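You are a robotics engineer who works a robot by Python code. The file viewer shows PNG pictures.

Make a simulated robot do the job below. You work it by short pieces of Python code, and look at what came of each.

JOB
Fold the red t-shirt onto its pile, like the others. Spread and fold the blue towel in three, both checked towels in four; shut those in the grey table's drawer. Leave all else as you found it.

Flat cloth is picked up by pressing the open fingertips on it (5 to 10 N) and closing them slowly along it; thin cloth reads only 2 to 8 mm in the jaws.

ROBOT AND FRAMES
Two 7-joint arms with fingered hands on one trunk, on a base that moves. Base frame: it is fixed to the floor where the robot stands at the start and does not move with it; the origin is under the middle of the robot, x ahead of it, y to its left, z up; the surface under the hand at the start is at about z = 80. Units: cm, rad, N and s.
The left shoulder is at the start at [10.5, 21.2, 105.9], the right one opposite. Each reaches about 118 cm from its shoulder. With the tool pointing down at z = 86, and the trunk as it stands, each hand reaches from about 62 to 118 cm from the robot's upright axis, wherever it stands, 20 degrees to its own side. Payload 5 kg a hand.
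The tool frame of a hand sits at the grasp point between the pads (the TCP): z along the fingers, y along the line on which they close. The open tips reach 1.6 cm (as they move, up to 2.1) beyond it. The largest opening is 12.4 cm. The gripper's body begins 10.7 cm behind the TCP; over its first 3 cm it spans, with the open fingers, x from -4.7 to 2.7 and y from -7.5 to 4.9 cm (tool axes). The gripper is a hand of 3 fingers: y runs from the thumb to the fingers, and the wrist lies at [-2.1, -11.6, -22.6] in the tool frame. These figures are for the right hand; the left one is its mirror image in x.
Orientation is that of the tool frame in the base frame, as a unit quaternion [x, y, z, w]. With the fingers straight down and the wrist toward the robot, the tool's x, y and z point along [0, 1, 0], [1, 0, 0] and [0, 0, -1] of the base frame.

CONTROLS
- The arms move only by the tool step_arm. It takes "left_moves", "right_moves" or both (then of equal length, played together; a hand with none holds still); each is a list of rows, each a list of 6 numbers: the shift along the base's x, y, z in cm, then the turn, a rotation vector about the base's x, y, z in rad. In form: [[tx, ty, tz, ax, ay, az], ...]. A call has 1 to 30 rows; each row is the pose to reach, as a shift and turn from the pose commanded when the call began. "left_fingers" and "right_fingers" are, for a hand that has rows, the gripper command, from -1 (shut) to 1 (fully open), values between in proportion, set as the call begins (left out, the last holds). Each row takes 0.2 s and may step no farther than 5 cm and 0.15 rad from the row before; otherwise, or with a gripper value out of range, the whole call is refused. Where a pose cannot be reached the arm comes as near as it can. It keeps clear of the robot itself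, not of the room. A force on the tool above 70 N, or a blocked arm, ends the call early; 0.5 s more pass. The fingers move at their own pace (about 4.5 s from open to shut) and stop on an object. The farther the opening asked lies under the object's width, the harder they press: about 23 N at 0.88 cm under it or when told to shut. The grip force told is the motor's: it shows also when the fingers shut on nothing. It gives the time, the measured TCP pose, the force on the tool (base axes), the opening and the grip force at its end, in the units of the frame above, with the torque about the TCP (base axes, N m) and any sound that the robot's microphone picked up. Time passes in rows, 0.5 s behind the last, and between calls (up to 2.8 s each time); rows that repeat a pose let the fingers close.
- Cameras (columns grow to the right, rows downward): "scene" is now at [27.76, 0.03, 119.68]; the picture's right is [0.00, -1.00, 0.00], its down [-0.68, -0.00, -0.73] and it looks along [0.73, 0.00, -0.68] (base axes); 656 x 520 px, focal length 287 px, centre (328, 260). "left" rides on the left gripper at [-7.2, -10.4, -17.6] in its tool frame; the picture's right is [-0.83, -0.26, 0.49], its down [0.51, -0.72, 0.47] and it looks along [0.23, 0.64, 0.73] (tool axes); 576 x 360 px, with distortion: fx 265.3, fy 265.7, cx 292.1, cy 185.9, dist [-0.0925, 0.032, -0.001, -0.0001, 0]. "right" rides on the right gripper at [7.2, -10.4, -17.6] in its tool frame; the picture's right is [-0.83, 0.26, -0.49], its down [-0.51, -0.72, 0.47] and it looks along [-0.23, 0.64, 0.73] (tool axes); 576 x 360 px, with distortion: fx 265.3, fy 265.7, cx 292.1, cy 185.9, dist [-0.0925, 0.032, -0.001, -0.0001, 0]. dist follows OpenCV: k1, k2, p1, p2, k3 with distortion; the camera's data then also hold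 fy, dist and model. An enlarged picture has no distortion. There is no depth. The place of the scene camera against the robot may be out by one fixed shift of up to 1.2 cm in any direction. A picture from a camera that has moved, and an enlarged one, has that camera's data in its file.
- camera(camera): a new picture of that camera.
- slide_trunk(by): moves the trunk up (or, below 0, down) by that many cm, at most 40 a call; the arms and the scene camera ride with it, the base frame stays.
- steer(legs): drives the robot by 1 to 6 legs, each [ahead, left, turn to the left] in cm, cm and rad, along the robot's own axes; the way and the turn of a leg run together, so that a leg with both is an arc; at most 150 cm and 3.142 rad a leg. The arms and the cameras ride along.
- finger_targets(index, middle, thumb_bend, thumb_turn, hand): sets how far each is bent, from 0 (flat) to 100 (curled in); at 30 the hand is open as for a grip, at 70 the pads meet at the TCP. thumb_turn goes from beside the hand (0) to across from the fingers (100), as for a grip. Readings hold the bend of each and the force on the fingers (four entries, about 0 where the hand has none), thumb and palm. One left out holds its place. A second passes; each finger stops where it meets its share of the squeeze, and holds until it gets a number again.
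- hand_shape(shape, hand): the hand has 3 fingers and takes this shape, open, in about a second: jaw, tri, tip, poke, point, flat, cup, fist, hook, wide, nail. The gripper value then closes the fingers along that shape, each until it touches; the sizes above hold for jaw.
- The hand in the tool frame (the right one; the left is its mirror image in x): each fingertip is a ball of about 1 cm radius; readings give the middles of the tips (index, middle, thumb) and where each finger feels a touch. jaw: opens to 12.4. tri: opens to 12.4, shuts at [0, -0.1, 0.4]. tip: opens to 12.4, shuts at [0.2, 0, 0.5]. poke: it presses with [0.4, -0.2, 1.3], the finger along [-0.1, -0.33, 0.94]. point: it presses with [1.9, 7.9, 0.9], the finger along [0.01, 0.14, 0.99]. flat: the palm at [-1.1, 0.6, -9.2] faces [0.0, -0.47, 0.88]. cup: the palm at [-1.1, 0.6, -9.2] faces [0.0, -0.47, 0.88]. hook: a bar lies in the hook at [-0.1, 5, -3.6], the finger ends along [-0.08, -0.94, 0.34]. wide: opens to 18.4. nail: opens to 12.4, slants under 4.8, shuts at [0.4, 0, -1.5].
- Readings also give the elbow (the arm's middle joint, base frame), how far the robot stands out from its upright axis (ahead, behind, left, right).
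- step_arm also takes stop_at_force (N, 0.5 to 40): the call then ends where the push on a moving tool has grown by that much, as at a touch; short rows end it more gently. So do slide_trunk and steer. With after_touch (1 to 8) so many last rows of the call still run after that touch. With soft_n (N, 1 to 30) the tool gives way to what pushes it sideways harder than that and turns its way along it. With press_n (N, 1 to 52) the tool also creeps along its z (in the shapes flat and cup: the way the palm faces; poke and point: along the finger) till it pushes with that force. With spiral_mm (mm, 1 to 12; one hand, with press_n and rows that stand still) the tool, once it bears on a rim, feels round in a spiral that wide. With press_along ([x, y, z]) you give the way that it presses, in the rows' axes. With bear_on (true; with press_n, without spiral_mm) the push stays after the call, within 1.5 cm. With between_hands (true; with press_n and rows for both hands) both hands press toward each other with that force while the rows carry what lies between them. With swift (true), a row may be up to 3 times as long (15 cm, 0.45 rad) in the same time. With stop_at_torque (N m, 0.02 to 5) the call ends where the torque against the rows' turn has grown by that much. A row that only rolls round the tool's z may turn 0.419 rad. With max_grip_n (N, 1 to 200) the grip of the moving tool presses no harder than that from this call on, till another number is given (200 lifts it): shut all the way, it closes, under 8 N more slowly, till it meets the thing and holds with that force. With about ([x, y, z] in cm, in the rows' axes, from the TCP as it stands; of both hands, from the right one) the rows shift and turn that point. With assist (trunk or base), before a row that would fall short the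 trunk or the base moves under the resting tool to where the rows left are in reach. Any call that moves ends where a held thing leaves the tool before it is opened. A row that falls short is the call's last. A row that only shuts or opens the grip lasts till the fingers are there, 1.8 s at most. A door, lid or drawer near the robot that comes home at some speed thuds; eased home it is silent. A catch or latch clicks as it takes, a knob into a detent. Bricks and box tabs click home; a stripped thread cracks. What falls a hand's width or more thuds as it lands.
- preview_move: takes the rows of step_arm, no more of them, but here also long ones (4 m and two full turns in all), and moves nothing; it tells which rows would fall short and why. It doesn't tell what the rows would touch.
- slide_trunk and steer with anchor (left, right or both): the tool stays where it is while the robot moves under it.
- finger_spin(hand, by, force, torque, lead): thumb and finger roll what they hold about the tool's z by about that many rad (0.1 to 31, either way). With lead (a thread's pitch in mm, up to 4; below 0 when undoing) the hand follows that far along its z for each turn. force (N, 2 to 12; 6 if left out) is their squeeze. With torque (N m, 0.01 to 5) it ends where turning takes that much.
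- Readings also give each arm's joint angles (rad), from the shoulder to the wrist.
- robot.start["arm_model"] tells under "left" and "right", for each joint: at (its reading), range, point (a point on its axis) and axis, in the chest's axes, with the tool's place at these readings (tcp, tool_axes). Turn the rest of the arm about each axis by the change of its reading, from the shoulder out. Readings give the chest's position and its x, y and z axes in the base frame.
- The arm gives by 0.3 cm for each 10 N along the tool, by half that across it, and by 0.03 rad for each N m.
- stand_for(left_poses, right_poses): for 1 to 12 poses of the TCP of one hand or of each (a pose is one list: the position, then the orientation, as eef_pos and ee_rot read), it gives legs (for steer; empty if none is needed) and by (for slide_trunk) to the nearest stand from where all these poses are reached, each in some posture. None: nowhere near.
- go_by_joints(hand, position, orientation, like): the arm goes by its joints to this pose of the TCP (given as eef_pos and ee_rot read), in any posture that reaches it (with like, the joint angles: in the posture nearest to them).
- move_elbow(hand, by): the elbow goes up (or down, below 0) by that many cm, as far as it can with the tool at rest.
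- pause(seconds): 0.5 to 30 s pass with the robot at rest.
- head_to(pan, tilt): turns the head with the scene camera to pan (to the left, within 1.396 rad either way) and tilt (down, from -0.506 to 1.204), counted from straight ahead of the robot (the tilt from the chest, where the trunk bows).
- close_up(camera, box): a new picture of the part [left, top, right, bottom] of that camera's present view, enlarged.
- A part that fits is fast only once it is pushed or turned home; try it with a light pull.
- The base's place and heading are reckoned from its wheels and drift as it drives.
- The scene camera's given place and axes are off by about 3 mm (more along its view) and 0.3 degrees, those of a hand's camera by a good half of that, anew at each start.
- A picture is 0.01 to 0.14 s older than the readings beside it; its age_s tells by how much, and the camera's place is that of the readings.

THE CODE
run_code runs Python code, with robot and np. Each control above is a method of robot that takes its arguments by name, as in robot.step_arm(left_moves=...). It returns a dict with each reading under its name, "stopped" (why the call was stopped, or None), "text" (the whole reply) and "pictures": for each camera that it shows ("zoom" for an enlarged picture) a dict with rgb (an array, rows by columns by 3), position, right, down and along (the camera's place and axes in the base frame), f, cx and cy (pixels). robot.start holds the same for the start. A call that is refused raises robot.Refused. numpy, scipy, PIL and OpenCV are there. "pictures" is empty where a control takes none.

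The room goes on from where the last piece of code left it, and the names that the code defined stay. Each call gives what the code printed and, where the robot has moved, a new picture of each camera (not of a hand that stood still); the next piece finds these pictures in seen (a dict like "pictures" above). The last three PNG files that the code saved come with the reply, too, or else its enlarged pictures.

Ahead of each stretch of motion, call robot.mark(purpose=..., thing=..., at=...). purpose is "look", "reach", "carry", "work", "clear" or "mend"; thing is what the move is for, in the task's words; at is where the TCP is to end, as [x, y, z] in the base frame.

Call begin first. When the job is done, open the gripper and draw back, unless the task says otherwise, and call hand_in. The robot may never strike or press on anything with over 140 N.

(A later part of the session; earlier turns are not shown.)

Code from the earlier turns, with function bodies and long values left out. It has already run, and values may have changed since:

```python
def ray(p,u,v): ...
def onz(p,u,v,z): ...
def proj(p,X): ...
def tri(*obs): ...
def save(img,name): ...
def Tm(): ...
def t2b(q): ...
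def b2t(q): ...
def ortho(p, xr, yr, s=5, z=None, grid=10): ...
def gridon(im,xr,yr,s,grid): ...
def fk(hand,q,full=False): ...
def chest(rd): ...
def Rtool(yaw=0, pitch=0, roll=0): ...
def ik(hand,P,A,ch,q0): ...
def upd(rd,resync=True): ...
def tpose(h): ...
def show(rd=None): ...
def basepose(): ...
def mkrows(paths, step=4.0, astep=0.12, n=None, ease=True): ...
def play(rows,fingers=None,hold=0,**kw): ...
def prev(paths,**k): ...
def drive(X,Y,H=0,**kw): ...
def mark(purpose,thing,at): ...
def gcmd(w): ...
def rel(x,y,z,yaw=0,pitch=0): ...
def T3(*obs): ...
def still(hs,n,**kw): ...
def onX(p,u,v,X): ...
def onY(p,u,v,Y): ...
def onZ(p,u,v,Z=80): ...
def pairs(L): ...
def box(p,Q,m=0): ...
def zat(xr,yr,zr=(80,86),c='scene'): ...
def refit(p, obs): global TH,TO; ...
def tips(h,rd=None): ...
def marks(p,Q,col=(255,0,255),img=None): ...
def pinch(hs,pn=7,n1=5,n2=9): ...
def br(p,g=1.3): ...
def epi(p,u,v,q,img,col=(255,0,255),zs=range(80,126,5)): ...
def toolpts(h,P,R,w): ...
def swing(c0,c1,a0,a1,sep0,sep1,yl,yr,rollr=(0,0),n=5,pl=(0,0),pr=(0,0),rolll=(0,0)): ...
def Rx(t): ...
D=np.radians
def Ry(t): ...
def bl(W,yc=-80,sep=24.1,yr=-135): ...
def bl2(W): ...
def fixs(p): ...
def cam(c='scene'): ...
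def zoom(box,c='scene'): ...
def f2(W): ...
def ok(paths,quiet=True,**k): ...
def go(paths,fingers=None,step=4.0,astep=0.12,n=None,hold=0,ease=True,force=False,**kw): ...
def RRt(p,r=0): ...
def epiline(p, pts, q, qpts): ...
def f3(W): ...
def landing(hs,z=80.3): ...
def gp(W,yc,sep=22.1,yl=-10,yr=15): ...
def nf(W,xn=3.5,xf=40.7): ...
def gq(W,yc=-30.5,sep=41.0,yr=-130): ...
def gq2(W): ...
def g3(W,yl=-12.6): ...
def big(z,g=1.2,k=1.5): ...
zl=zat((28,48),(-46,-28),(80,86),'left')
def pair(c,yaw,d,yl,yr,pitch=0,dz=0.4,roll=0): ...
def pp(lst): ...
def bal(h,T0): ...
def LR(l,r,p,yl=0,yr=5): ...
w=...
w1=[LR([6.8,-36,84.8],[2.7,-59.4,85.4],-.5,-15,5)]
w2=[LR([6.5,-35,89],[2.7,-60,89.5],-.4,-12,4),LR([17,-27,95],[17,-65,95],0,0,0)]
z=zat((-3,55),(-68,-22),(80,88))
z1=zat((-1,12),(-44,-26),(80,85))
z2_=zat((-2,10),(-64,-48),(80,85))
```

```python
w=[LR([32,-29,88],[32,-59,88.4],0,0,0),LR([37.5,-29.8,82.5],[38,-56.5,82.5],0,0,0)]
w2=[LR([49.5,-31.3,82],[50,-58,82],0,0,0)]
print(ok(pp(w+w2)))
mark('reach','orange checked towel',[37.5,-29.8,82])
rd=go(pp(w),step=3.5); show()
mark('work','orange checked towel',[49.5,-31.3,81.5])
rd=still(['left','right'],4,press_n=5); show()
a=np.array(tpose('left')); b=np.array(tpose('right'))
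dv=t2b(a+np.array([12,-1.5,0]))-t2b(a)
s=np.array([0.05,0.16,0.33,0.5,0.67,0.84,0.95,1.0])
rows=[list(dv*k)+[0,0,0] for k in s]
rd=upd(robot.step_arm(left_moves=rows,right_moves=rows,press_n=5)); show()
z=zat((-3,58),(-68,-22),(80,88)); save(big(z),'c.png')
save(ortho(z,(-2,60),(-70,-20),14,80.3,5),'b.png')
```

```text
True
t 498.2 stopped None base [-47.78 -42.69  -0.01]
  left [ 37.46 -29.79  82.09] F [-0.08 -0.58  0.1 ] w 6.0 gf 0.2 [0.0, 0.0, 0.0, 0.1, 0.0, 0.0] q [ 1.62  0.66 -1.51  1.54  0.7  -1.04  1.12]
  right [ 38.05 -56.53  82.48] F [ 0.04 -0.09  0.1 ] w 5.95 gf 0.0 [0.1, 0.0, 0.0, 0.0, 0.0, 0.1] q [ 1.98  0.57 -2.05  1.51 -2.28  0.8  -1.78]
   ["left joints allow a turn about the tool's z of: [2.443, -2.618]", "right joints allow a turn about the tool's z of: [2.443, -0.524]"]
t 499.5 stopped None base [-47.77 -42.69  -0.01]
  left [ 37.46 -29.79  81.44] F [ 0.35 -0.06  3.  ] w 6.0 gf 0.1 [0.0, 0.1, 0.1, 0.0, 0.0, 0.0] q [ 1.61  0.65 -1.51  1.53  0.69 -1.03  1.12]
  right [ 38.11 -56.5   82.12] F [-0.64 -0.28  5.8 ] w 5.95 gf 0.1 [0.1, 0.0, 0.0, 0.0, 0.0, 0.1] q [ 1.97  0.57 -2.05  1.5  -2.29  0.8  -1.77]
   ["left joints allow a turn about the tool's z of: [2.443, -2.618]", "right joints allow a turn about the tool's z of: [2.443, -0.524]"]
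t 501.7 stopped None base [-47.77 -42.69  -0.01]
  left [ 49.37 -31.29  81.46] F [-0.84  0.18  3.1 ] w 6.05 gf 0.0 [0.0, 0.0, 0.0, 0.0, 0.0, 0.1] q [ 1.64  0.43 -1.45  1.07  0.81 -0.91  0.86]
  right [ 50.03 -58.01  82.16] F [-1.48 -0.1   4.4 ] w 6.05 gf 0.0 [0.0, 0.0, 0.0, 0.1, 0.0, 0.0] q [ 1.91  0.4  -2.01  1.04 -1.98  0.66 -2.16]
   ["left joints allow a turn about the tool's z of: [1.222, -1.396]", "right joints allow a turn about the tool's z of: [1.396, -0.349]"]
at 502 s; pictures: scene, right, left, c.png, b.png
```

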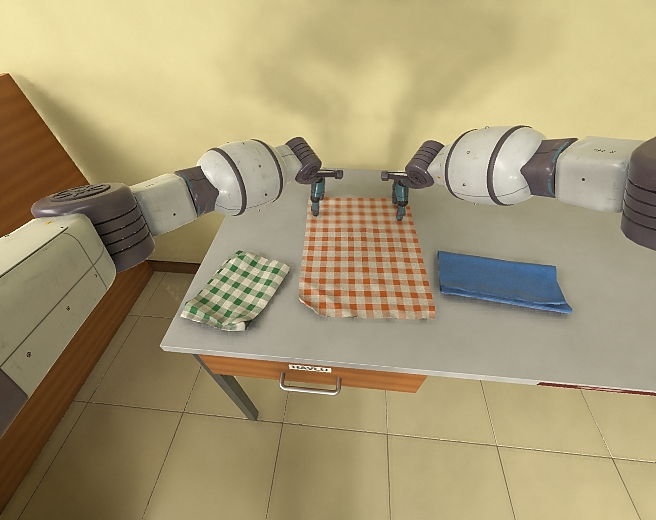

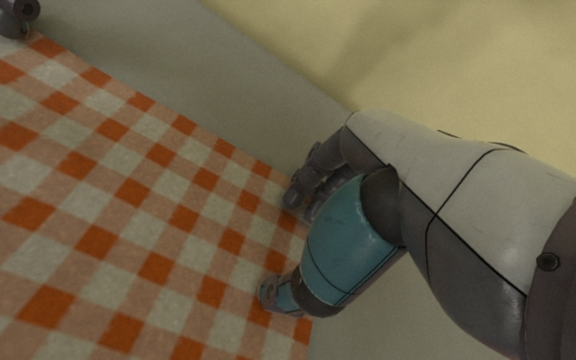

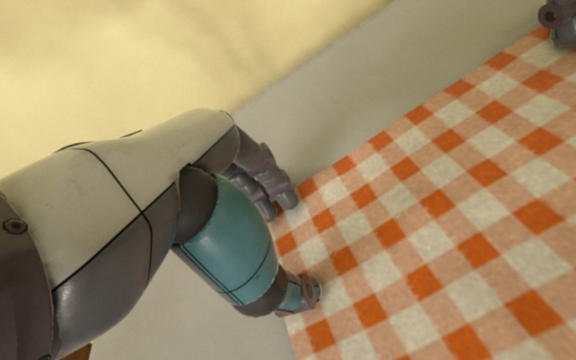

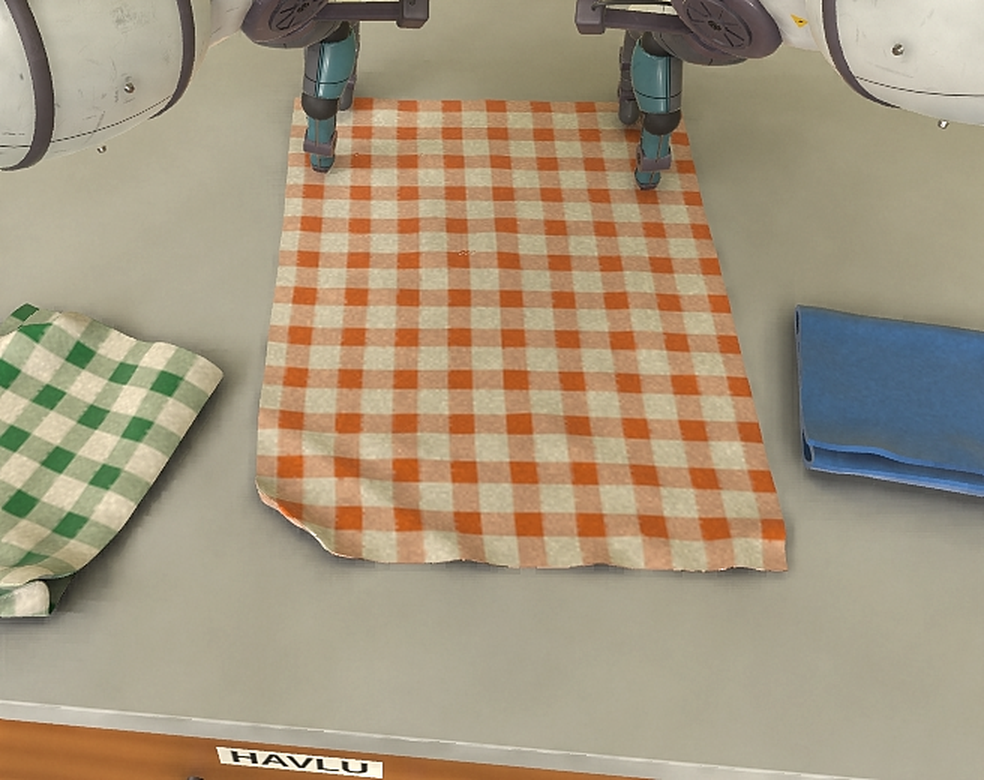

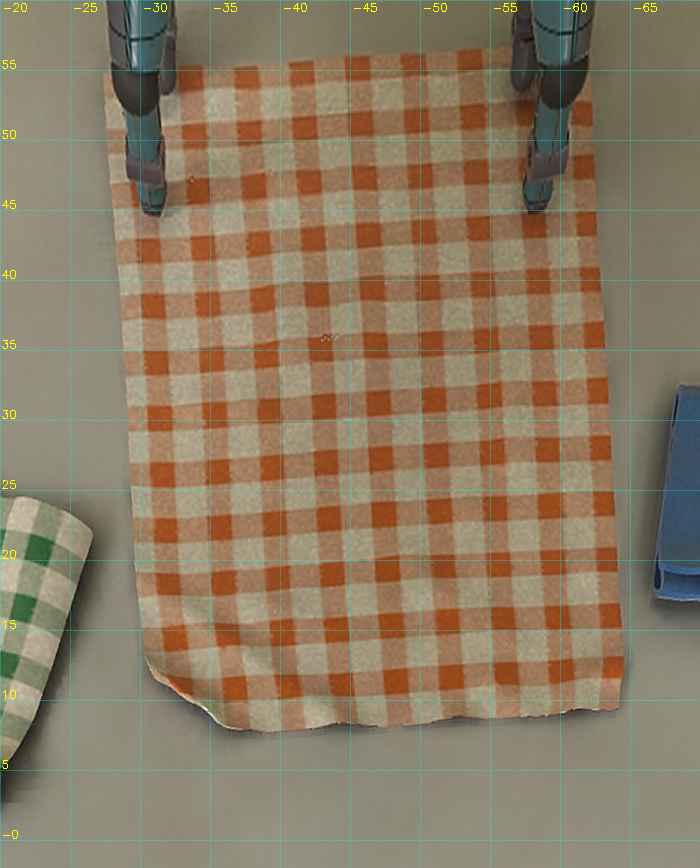

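```python
def PR2(c,yaw,d,pitch=0,toe=0,dz=0.0,roll=0):
    return pair(c,yaw,d,yaw-toe,yaw+toe,pitch,dz,roll)
pre=[PR2([47,-45,85.5],1,26.6),PR2([35,-45.8,85.5],3,26.8),PR2([32.1,-46.0,82.5],3,27)]
lift=[PR2([32.1,-46,88],3,26.6),PR2([31,-45,103],-5,26.6),PR2([25,-36,105],-45,26.6),PR2([20.5,-29,103.5],-88,26.6)]
layA=[PR2([20.5,-33,99.5],-88,26.6,-.1),PR2([20.5,-44,90],-88,26.6,-.4),PR2([20.5,-54,84],-88,26.6,-.8)]
print('A',ok(pp(pre+lift)),ok(pp(pre+lift+layA)))
liftB=[PR2([32.1,-46,88],3,26.6),PR2([31,-48,103],-5,26.6),PR2([25,-56,105],-45,26.6),PR2([20.5,-62,103.5],-88,26.6)]
layB=[PR2([20.5,-58,99.5],-88,26.6,.1),PR2([20.5,-47,90],-88,26.6,.3),PR2([20.5,-37,84],-88,26.6,.6)]
print('B',ok(pp(pre+liftB)),ok(pp(pre+liftB+layB)))
```

```text
A True True
B True True
at 502 s; pictures: scene
```

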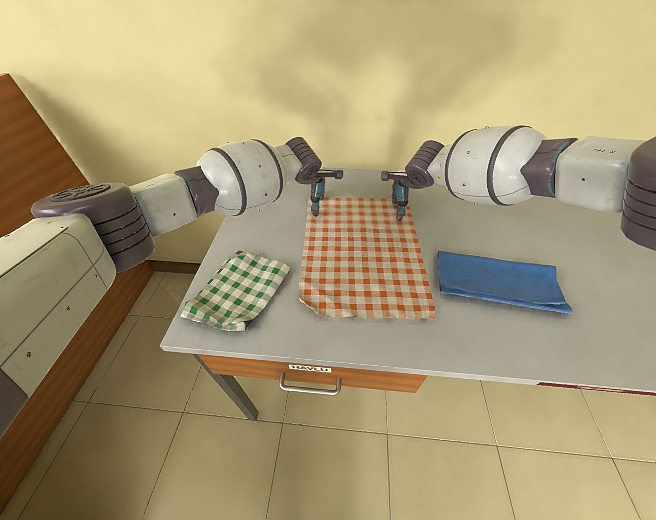

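```python
mark('reach','orange checked towel',[31.4,-32.5,82])
pre=[PR2([48,-44.8,85],1,26.6),PR2([35,-45.8,85.5],3,26.8),PR2([32.1,-46.0,82.4],3,27,dz=0.3)]
rd=go(pp(pre),step=3.5); show()
TL=np.array(rd['left_torque']); TR=np.array(rd['right_torque'])
rd=still(['left','right'],6,press_n=8); show()
bal('left',TL); bal('right',TR); print(tips('left'));print(tips('right'))
a=zoom([150,100,450,340],'left'); b=zoom([126,100,426,340],'right')
save(big(a,1.3),'a.png'); save(big(b,1.8),'b.png')
```

```text
t 504.5 stopped None base [-47.77 -42.69  -0.01]
  left [ 31.48 -32.53  82.19] F [ 0.38 -0.38  0.2 ] w 6.02 gf 0.1 [0.1, 0.0, 0.1, 0.0, 0.0, 0.0] q [ 1.57  0.68 -1.48  1.71  0.61 -1.19  1.26]
  right [ 32.85 -59.48  82.23] F [0.31 0.03 0.2 ] w 6.05 gf 0.1 [0.1, 0.1, 0.1, 0.0, 0.0, 0.1] q [ 1.98  0.69 -2.05  1.67 -2.35  0.81 -1.78]
   ["left joints allow a turn about the tool's z of: [3.665, -2.094]", "right joints allow a turn about the tool's z of: [5.585, -0.524]"]
t 506.3 stopped None base [-47.77 -42.69  -0.01]
  left [ 31.44 -32.58  81.47] F [ 0.58 -0.84  9.4 ] w 5.98 gf 0.0 [0.0, 0.0, 0.0, 0.1, 0.0, 0.0] q [ 1.56  0.67 -1.48  1.7   0.6  -1.18  1.26]
  right [ 32.86 -59.41  82.04] F [1.13 0.16 7.7 ] w 6.05 gf 0.0 [3.1, 0.0, 0.0, 0.0, 0.0, 0.1] q [ 1.97  0.69 -2.05  1.67 -2.37  0.81 -1.76]
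   ["left joints allow a turn about the tool's z of: [3.665, -2.094]", "right joints allow a turn about the tool's z of: [5.585, -0.524]"]
left torque in tool [ 0.    0.06 -0.01] F tool [-0.89  0.52 -9.4 ]
right torque in tool [-0.28 -0.01 -0.02] F tool [ 0.12  1.18 -7.69]
[[ 35.39 -33.12  80.94]
 [ 35.42 -30.82  80.98]
 [ 27.39 -32.79  81.13]]
[[ 36.69 -58.49  81.59]
 [ 37.02 -60.86  81.6 ]
 [ 28.76 -59.53  81.62]]
at 506 s; pictures: scene, right, left, a.png, b.png
```

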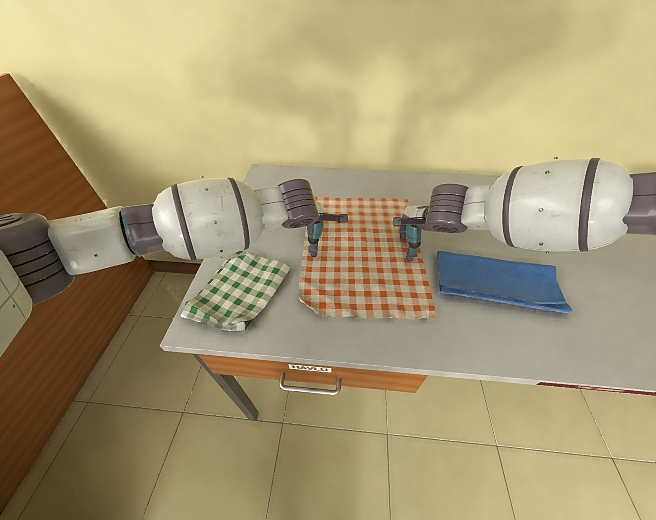

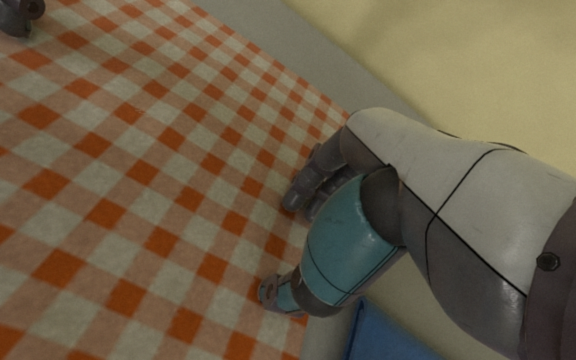

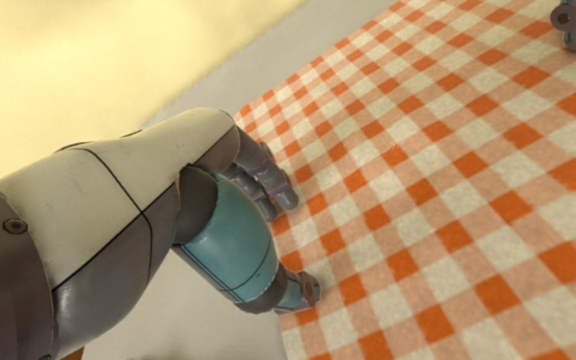

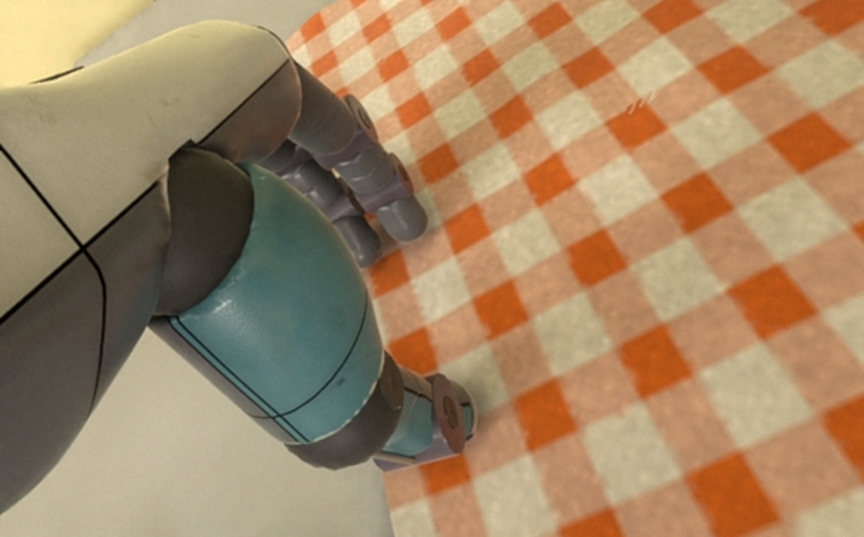

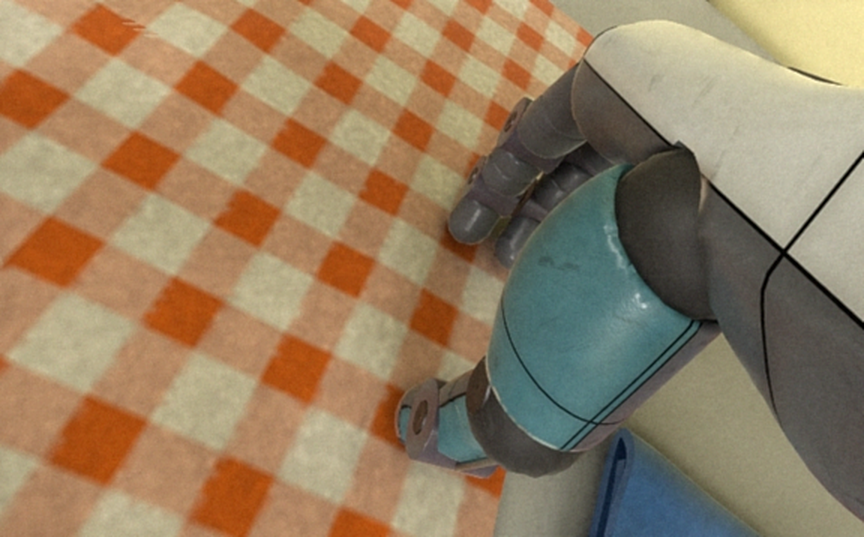

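```python
from scipy.spatial.transform import Rotation as Ro
def tilt(h,ang):
    R=Ro.from_quat(rd[h+'_ee_rot']).as_matrix()
    return list(-R[:,0]*ang)   # + = pitch forward (thumb down)
mark('work','orange checked towel',[31.4,-32.5,81.5])
rv=tilt('right',0.018)
rd=upd(robot.step_arm(left_moves=[[0]*6]*4,right_moves=[[0,0,0]+rv]*4,press_n=8)); show()
bal('left',TL); bal('right',TR)
```

```text
t 507.3 stopped None base [-47.77 -42.69  -0.01]
  left [ 31.47 -32.58  81.49] F [ 0.8  -0.09  8.1 ] w 5.95 gf 0.0 [0.1, 0.0, 0.0, 0.0, 0.0, 0.0] q [ 1.55  0.67 -1.48  1.7   0.59 -1.18  1.26]
  right [ 32.83 -59.41  82.05] F [-0.09 -0.04  7.  ] w 6.02 gf 0.1 [0.0, 0.0, 0.0, 0.1, 2.5, 0.0] q [ 1.97  0.7  -2.04  1.67 -2.39  0.81 -1.75]
   ["left joints allow a turn about the tool's z of: [3.665, -2.094]", "right joints allow a turn about the tool's z of: [5.585, -0.524]"]
left torque in tool [-0.13  0.12  0.03] F tool [-0.14  0.81 -8.1 ]
right torque in tool [ 0.07 -0.05  0.01] F tool [-0.05 -0.   -7.  ]
at 507 s; pictures: scene
```

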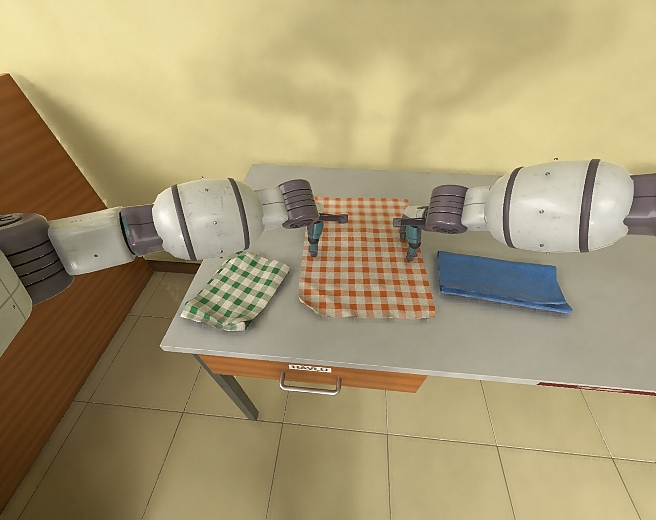

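```python
rd=still(['left','right'],13,fingers=-1,press_n=8); show()
for h in ('left','right'): print(rd[h+'_fingertips'],rd[h+'_bend'])
a=zoom([150,100,450,340],'left'); b=zoom([126,100,426,340],'right')
save(big(a,1.3),'a.png'); save(big(b,1.8),'b.png')
z=zat((3,58),(-68,-22),(80,88)); save(ortho(z,(-2,60),(-70,-20),14,80.3,5),'c.png')
```

```text
t 513.1 stopped None base [-47.77 -42.69  -0.01]
  left [ 31.34 -32.61  81.38] F [-1.49 -1.85  9.  ] w 0.0 gf 23.0 [0.0, 0.1, 0.0, 0.0, 2.2, 0.1] q [ 1.55  0.67 -1.48  1.7   0.6  -1.18  1.26]
  right [ 32.76 -59.33  82.11] F [-1.47  1.87  7.6 ] w 0.0 gf 23.3 [0.0, 0.0, 0.0, 0.0, 2.2, 0.0] q [ 1.97  0.7  -2.04  1.67 -2.39  0.81 -1.75]
   ["left joints allow a turn about the tool's z of: [3.665, -2.094]", "right joints allow a turn about the tool's z of: [5.585, -0.524]"]
[[-0.99, 0.04, 0.41], [1.6, 0.22, 0.35], [0.24, -1.52, 0.31]] [71.0, 72.0, 67.0, 100.0]
[[0.77, 0.32, 0.49], [-1.61, 0.12, 0.4], [0.05, -1.31, 0.46]] [71.0, 72.0, 70.0, 100.0]
at 513 s; pictures: scene, right, left, a.png, b.png, c.png
```

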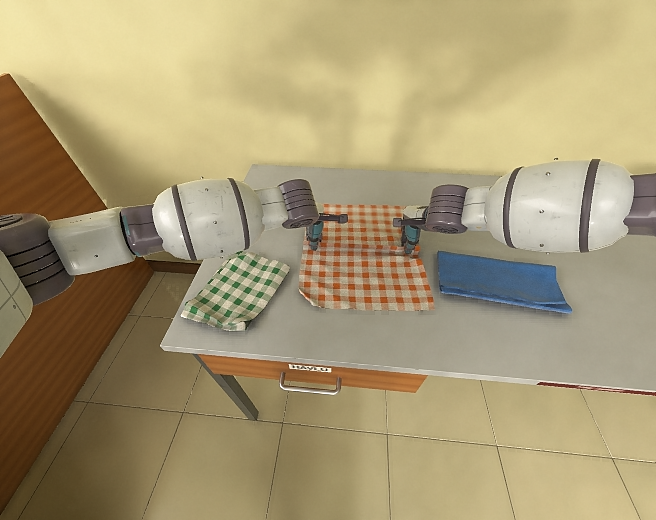

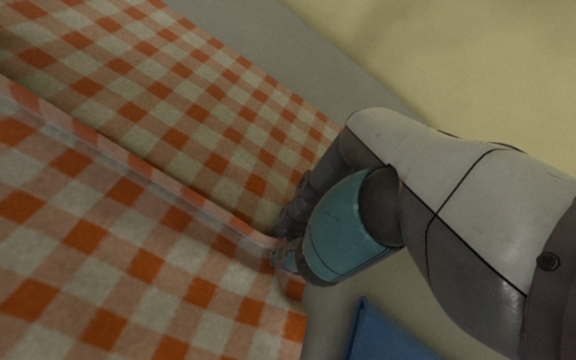

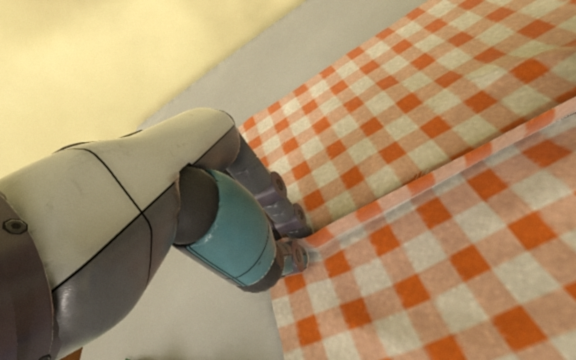

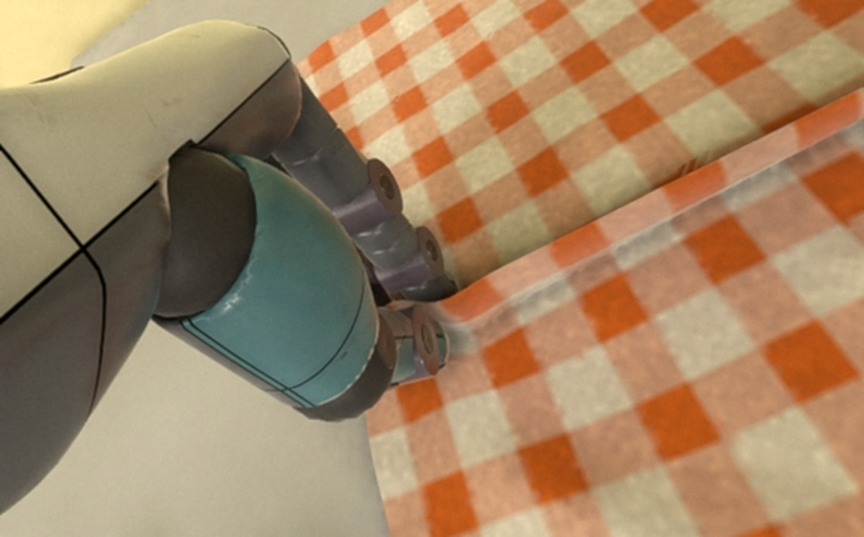

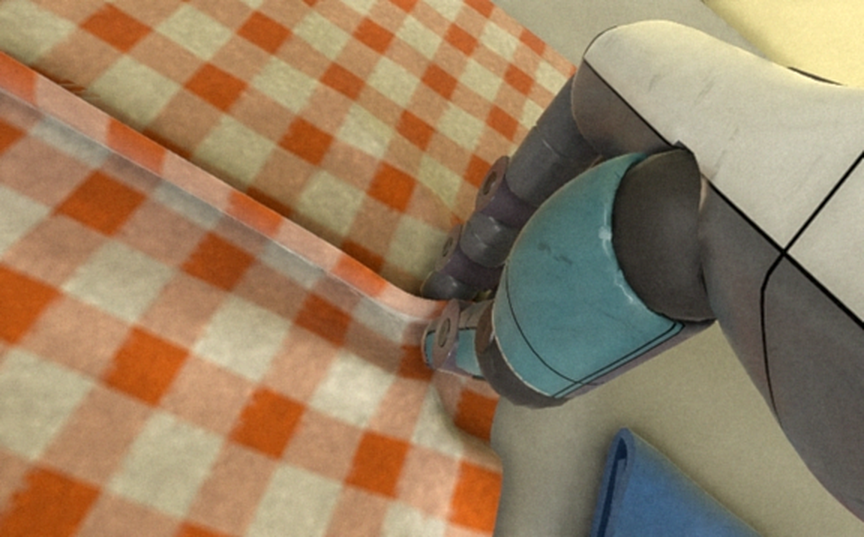

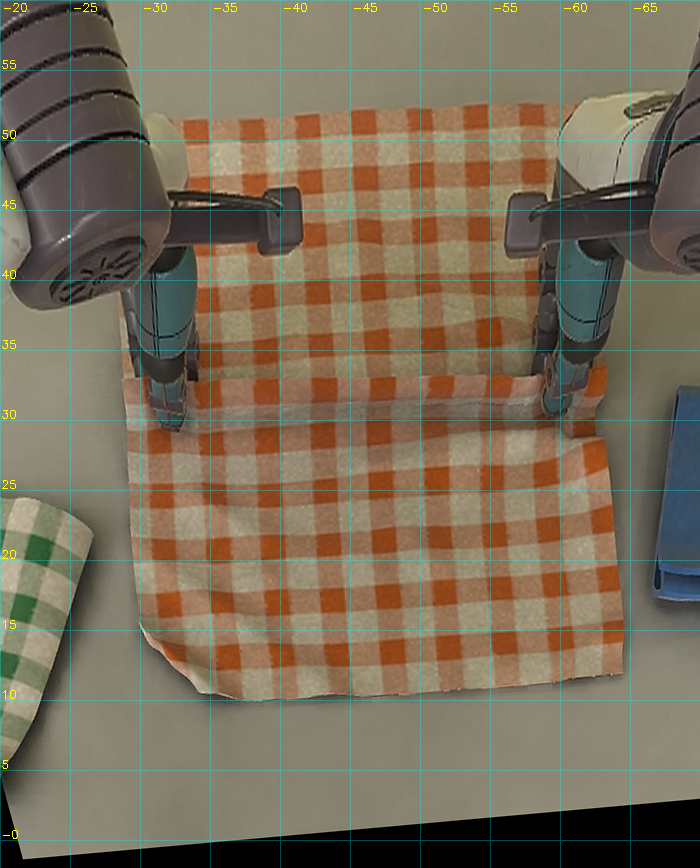

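```python
mark('work','orange checked towel',[33,-30,104])
lift=[PR2([32.1,-46,87],3,26.3,dz=.4),PR2([32,-45.5,99],0,26.3,dz=.4),PR2([29,-42,104.5],-18,26.3,dz=.4)]
rd=go(pp(lift),step=2.8); show()
z=zat((20,40),(-62,-24),(80,108)); save(big(z),'c.png')
```

```text
t 516.5 stopped None base [-47.77 -42.69  -0.01]
  left [ 33.22 -29.4  103.9 ] F [-0.27 -1.64 -0.2 ] w 0.0 gf 22.7 [0.1, 0.0, 0.1, 0.0, 0.0, 0.0] q [ 1.8   0.8  -1.34  1.77  1.05 -1.18  0.7 ]
  right [ 24.97 -54.65 104.42] F [ 0.63  0.82 -0.1 ] w 0.0 gf 23.0 [0.1, 0.0, 0.1, 0.0, 0.0, 0.0] q [ 2.29  0.69 -1.95  1.99 -2.09  1.35 -1.44]
   ["left joints allow a turn about the tool's z of: [3.316, -2.793]", "right joints allow a turn about the tool's z of: [5.061, -1.047]"]
at 517 s; pictures: scene, right, left, c.png
```

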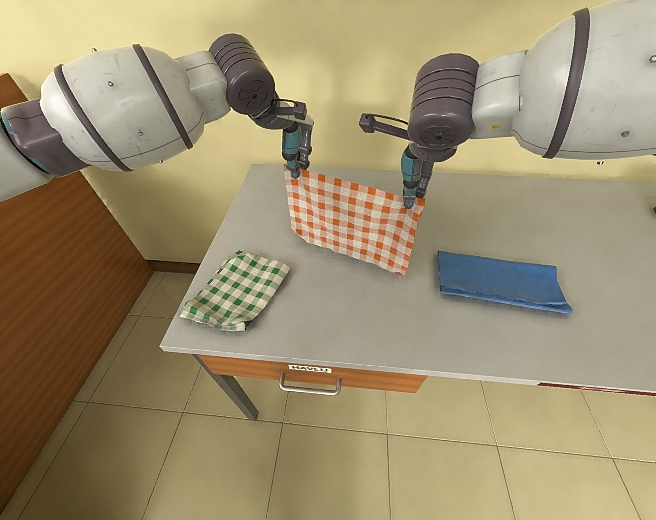

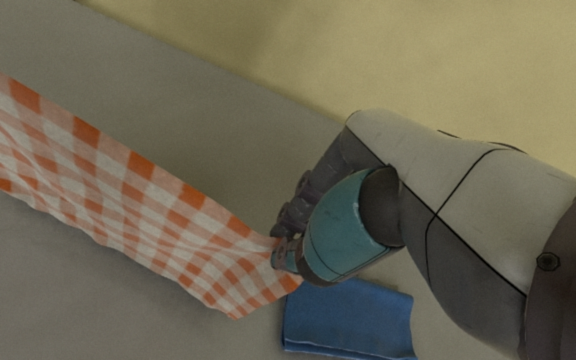

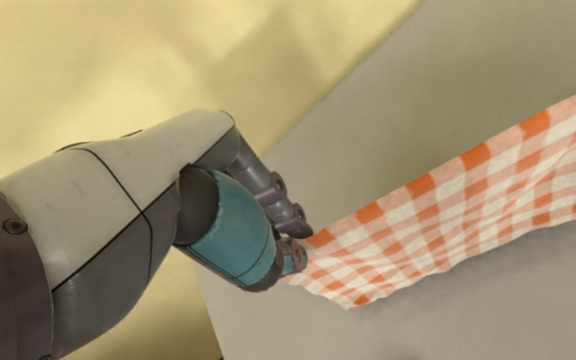

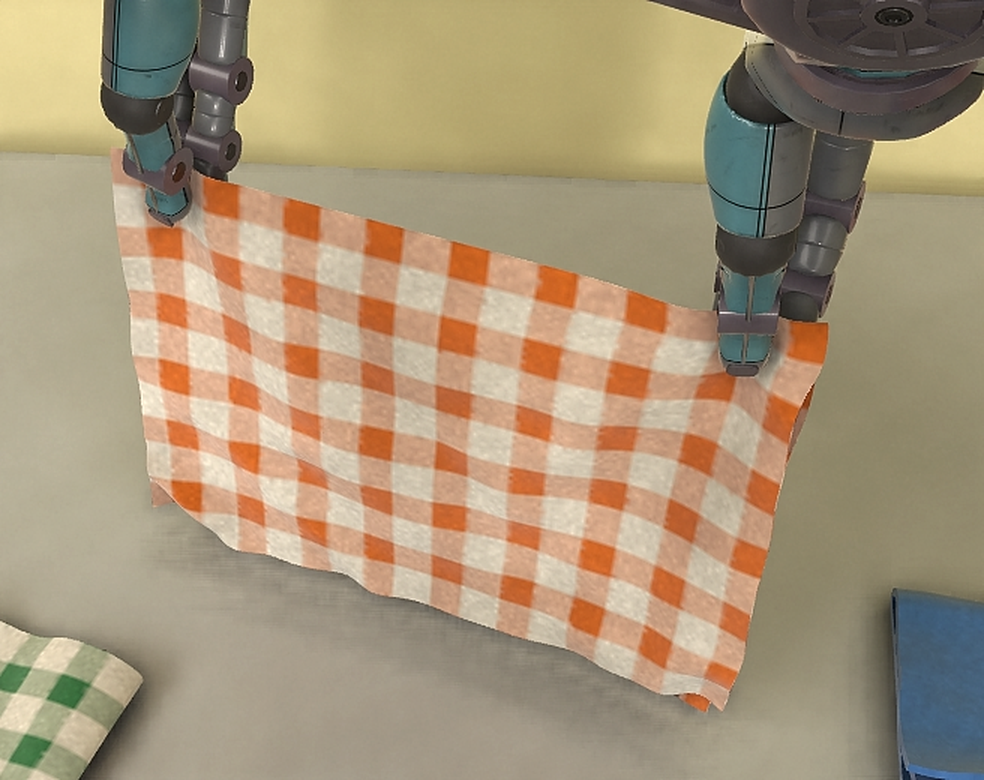

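```python
z=zat((30,38),(-36,-22),(81,92)); save(big(z),'a.png')
a=zoom([270,230,420,330],'left'); save(big(a,1.2),'b.png')
z4=zat((20,28),(-62,-50),(81,92)); save(big(z4),'c.png')
```

```text
at 520 s; pictures: a.png, b.png, c.png
```

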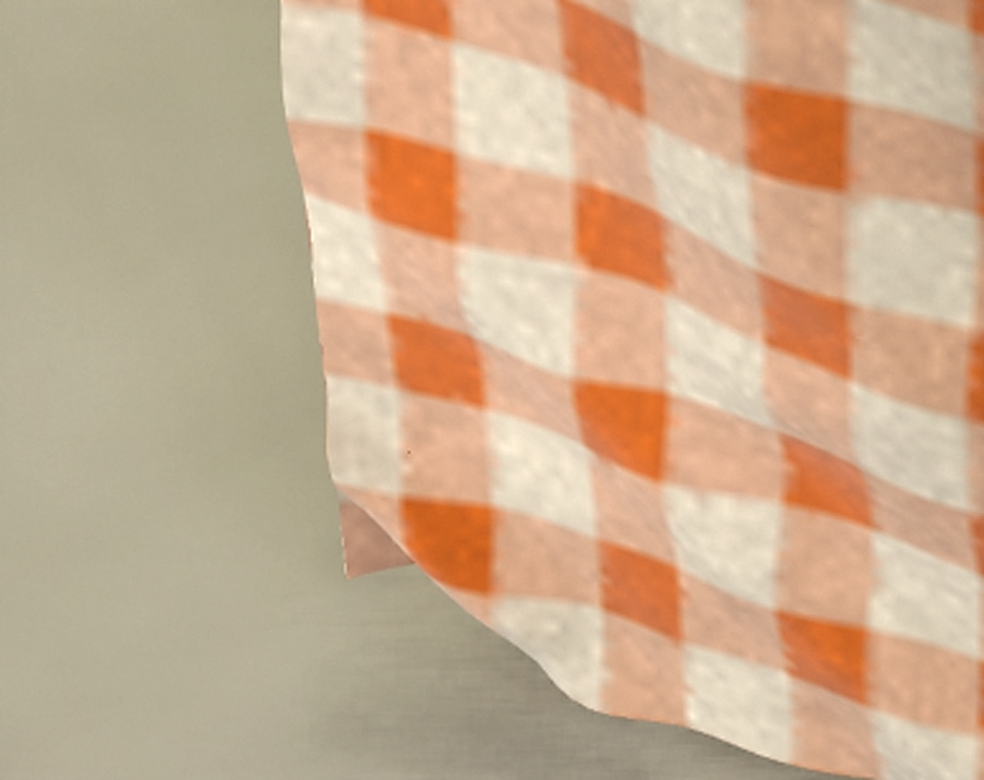

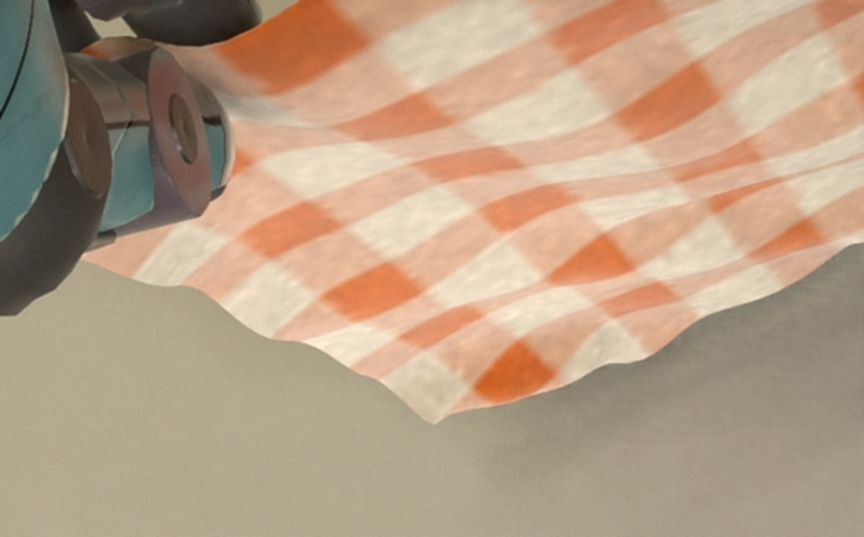

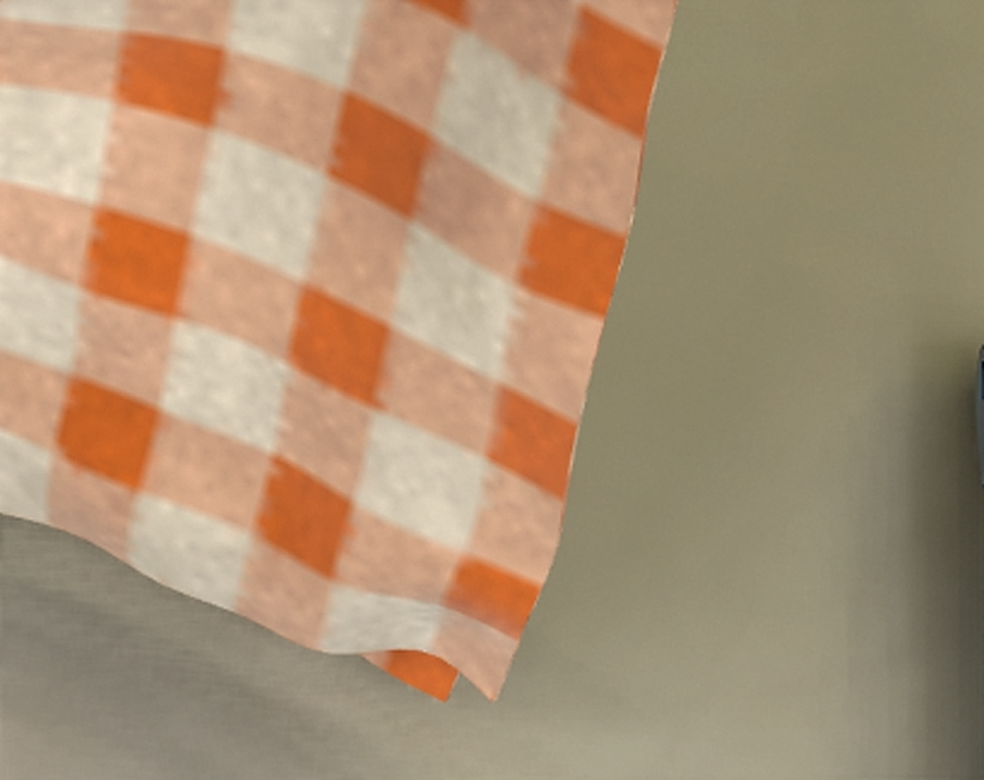

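```python
mark('work','orange checked towel',[33.5,-51.5,84.2])
w=[PR2([25,-36,105],-48,26.2,dz=.4),PR2([20.5,-28.5,104.5],-88,26.2,dz=.4),PR2([20.5,-32,100.3],-89,26.2,-.1,dz=.4),PR2([20.5,-42.5,90.5],-90,26.2,-.45,dz=.4),PR2([20.5,-51.5,84.5],-90,26.2,-.8,dz=.4)]
print(ok(pp(w)))
rd=go(pp(w[:2]),step=2.8,astep=0.12); show()
z=zat((3,40),(-45,-20),(80,108)); save(big(z),'a.png')
```

```text
True
t 523.3 stopped None base [-47.77 -42.69  -0.01]
  left [ 33.73 -27.94 103.88] F [ 0.04 -0.09 -0.3 ] w 0.0 gf 22.8 [0.0, 0.1, 0.0, 0.1, 0.0, 0.0] q [ 1.76  0.69 -1.21  1.33  1.87 -1.35 -0.95]
  right [  7.46 -29.14 104.45] F [ 0.71 -0.13 -0.3 ] w 0.0 gf 22.4 [0.0, 0.1, 0.0, 0.0, 0.0, 0.0] q [ 2.3  -0.03 -1.88  1.71 -1.27  1.87  0.02]
   ["left joints allow a turn about the tool's z of: [1.222, -0.873]", "right joints allow a turn about the tool's z of: [3.665, -2.793]"]
at 524 s; pictures: scene, right, left, a.png
```

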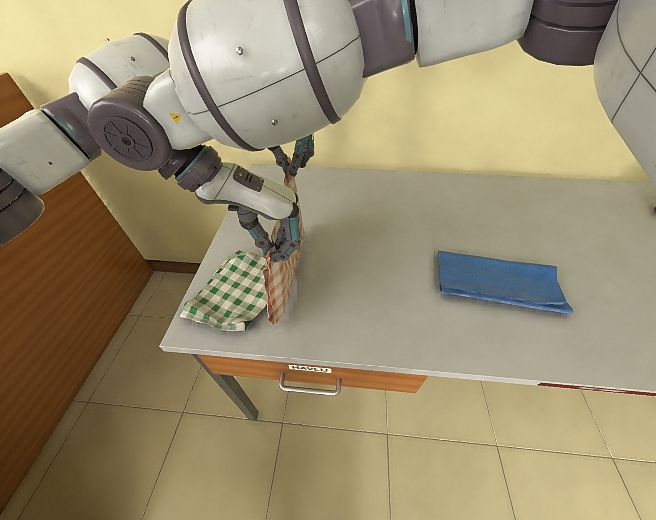

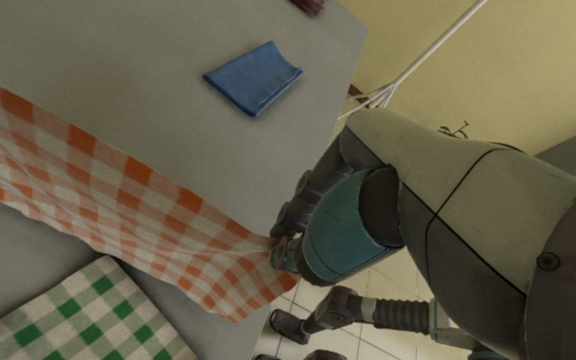

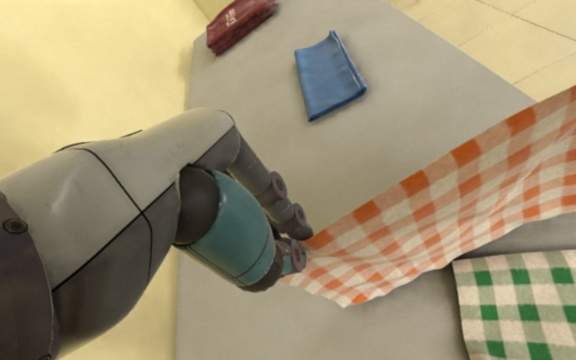

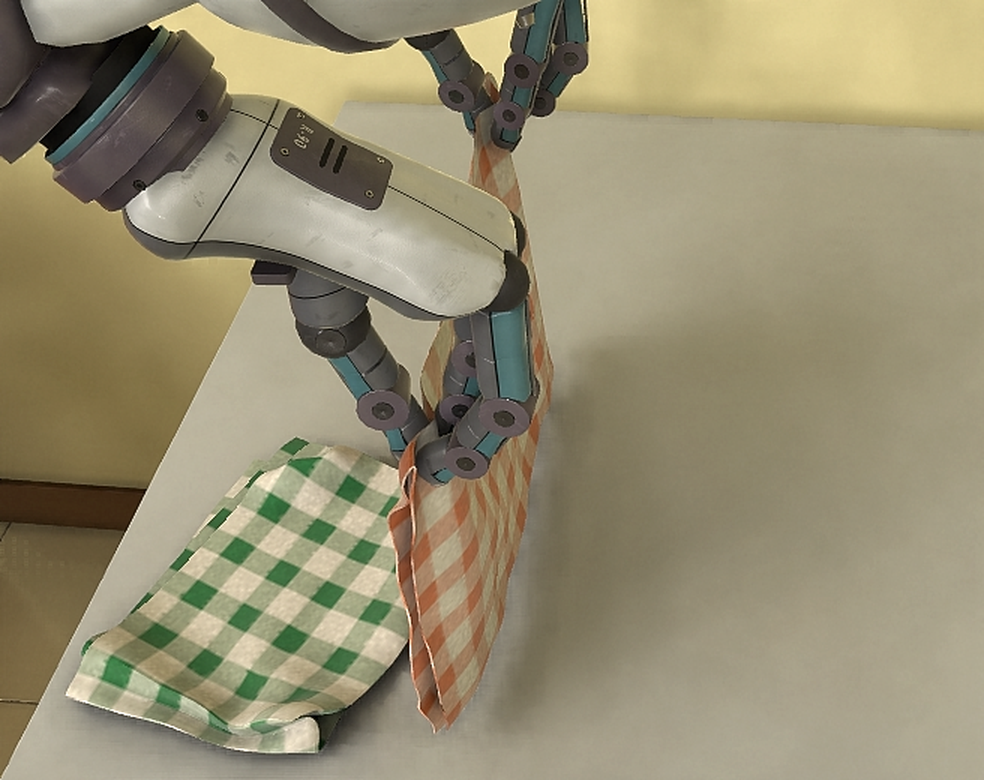

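```python
rd=go(pp(w[2:]),step=2.4); show()
z=zat((0,42),(-62,-24),(80,88)); save(big(z),'a.png')
```

```text
t 529.1 stopped None base [-47.77 -42.69  -0.01]
  left [ 33.75 -51.41  83.91] F [-1.36 -0.38  0.  ] w 0.0 gf 23.0 [0.0, 0.1, 0.1, 0.1, 0.1, 0.0] q [ 1.78 -0.07 -1.66  0.77  1.37 -1.48 -0.69]
  right [  7.46 -51.63  84.49] F [ 2.31 -0.3   1.1 ] w 0.0 gf 22.7 [0.0, 0.0, 0.1, 0.1, 0.0, 0.0] q [ 2.02  0.84 -2.07  2.13 -1.77  1.01 -0.27]
   ["left joints allow a turn about the tool's z of: [0.349, -1.047]", "right joints allow a turn about the tool's z of: [6.283, -3.84]"]
at 529 s; pictures: scene, right, left, a.png
```

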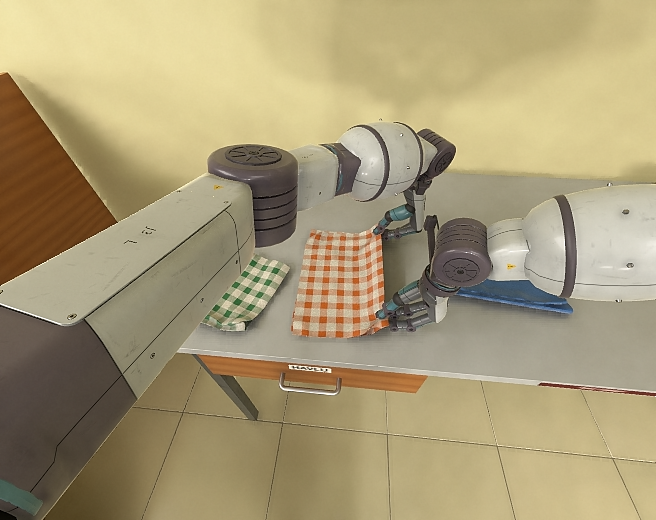

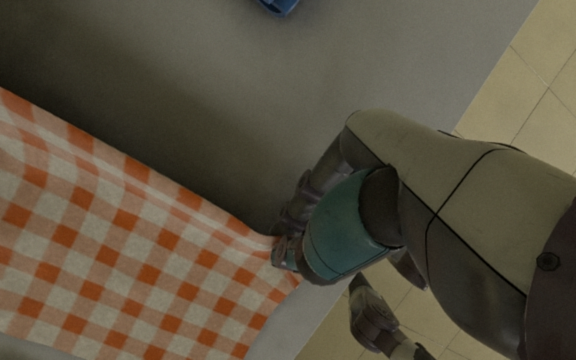

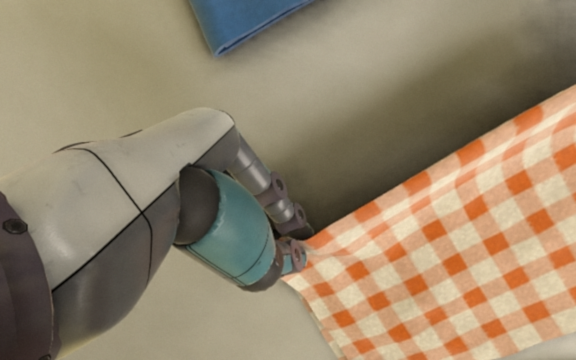

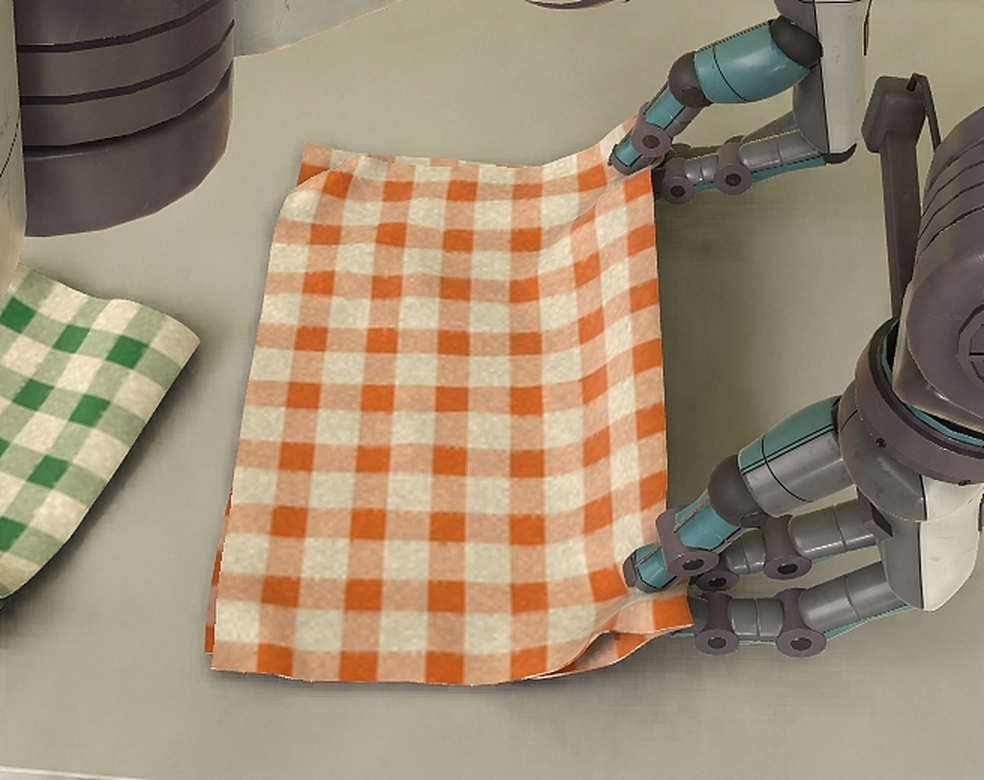

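```python
mark('clear','orange checked towel',[28,-22,95])
w1=[PR2([20.5,-52.3,84.6],-90,26.2,-.8,dz=.3)]
w2=[PR2([20.5,-56.5,85.2],-90,26.2,-.8,dz=.3),PR2([20.5,-58,91],-85,26.2,-.6),(([32,-36,97],Rtool(D(-60),-.1,0)),([7,-60,97],Rtool(D(-45),-.2,0))),(([30,-20,93],Rtool(D(-45),0,0)),([4,-62,97],Rtool(D(-5),0,0)))]
print(ok(pp(w1+w2)))
rd=go(pp(w1),fingers={'left':gcmd(3.6),'right':gcmd(3.6)},n=6); show()
rd=go(pp(w2),step=3.5); show()
z=zat((0,42),(-62,-24),(80,86)); save(ortho(z,(-2,44),(-64,-22),18,80.6,5),'a.png')
zd=zat((31,40),(-40,-27),(80,84)); save(big(zd),'b.png')
zl=zat((31,40),(-40,-27),(80,84),'left'); save(big(zl,1.2),'c.png')
```

```text
18 rows; right hand would fall short: row 18 (row 18: joint 4 at its end (1 is at the shoulder); short by 0.4 cm and 0.035 rad; the last pose is in reach with the trunk moved by 5.0 cm; with assist the robot looks for a place from which the rows are in reach)
False
t 531.4 stopped None base [-47.77 -42.69  -0.01]
  left [ 33.8  -52.23  84.04] F [ 0.21 -0.24  0.2 ] w 3.65 gf 0.0 [0.1, 0.0, 0.0, 0.0, 0.0, 0.0] q [ 1.77 -0.09 -1.65  0.74  1.37 -1.49 -0.7 ]
  right [  7.43 -52.43  84.48] F [ 0.82 -0.63  1.1 ] w 3.55 gf 0.2 [0.1, 0.0, 0.1, 0.0, 0.0, 0.1] q [ 2.02  0.86 -2.07  2.13 -1.77  1.01 -0.28]
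   ["left joints allow a turn about the tool's z of: [0.175, -1.047]", "right joints allow a turn about the tool's z of: [6.283, -3.84]"]
18 rows; right hand would fall short: row 18 (row 18: joint 4 at its end (1 is at the shoulder); short by 0.4 cm and 0.035 rad; the last pose is in reach with the trunk moved by 5.0 cm; with assist the robot looks for a place from which the rows are in reach)
Traceback (most recent call last):
  File "code172", line 6, in <module>
    rd=go(pp(w2),step=3.5); show()
  File "code81", line 12, in go
    if not force and not ok(paths,step=step,astep=astep,n=n,ease=ease): raise RuntimeError('not in reach; nothing moved')
                                                                        ^^^^^^^^^^^^^^^^^^^^^^^^^^^^^^^^^^^^^^^^^^^^^^^^^
RuntimeError: not in reach; nothing moved
at 531 s; pictures: scene, right, left
```

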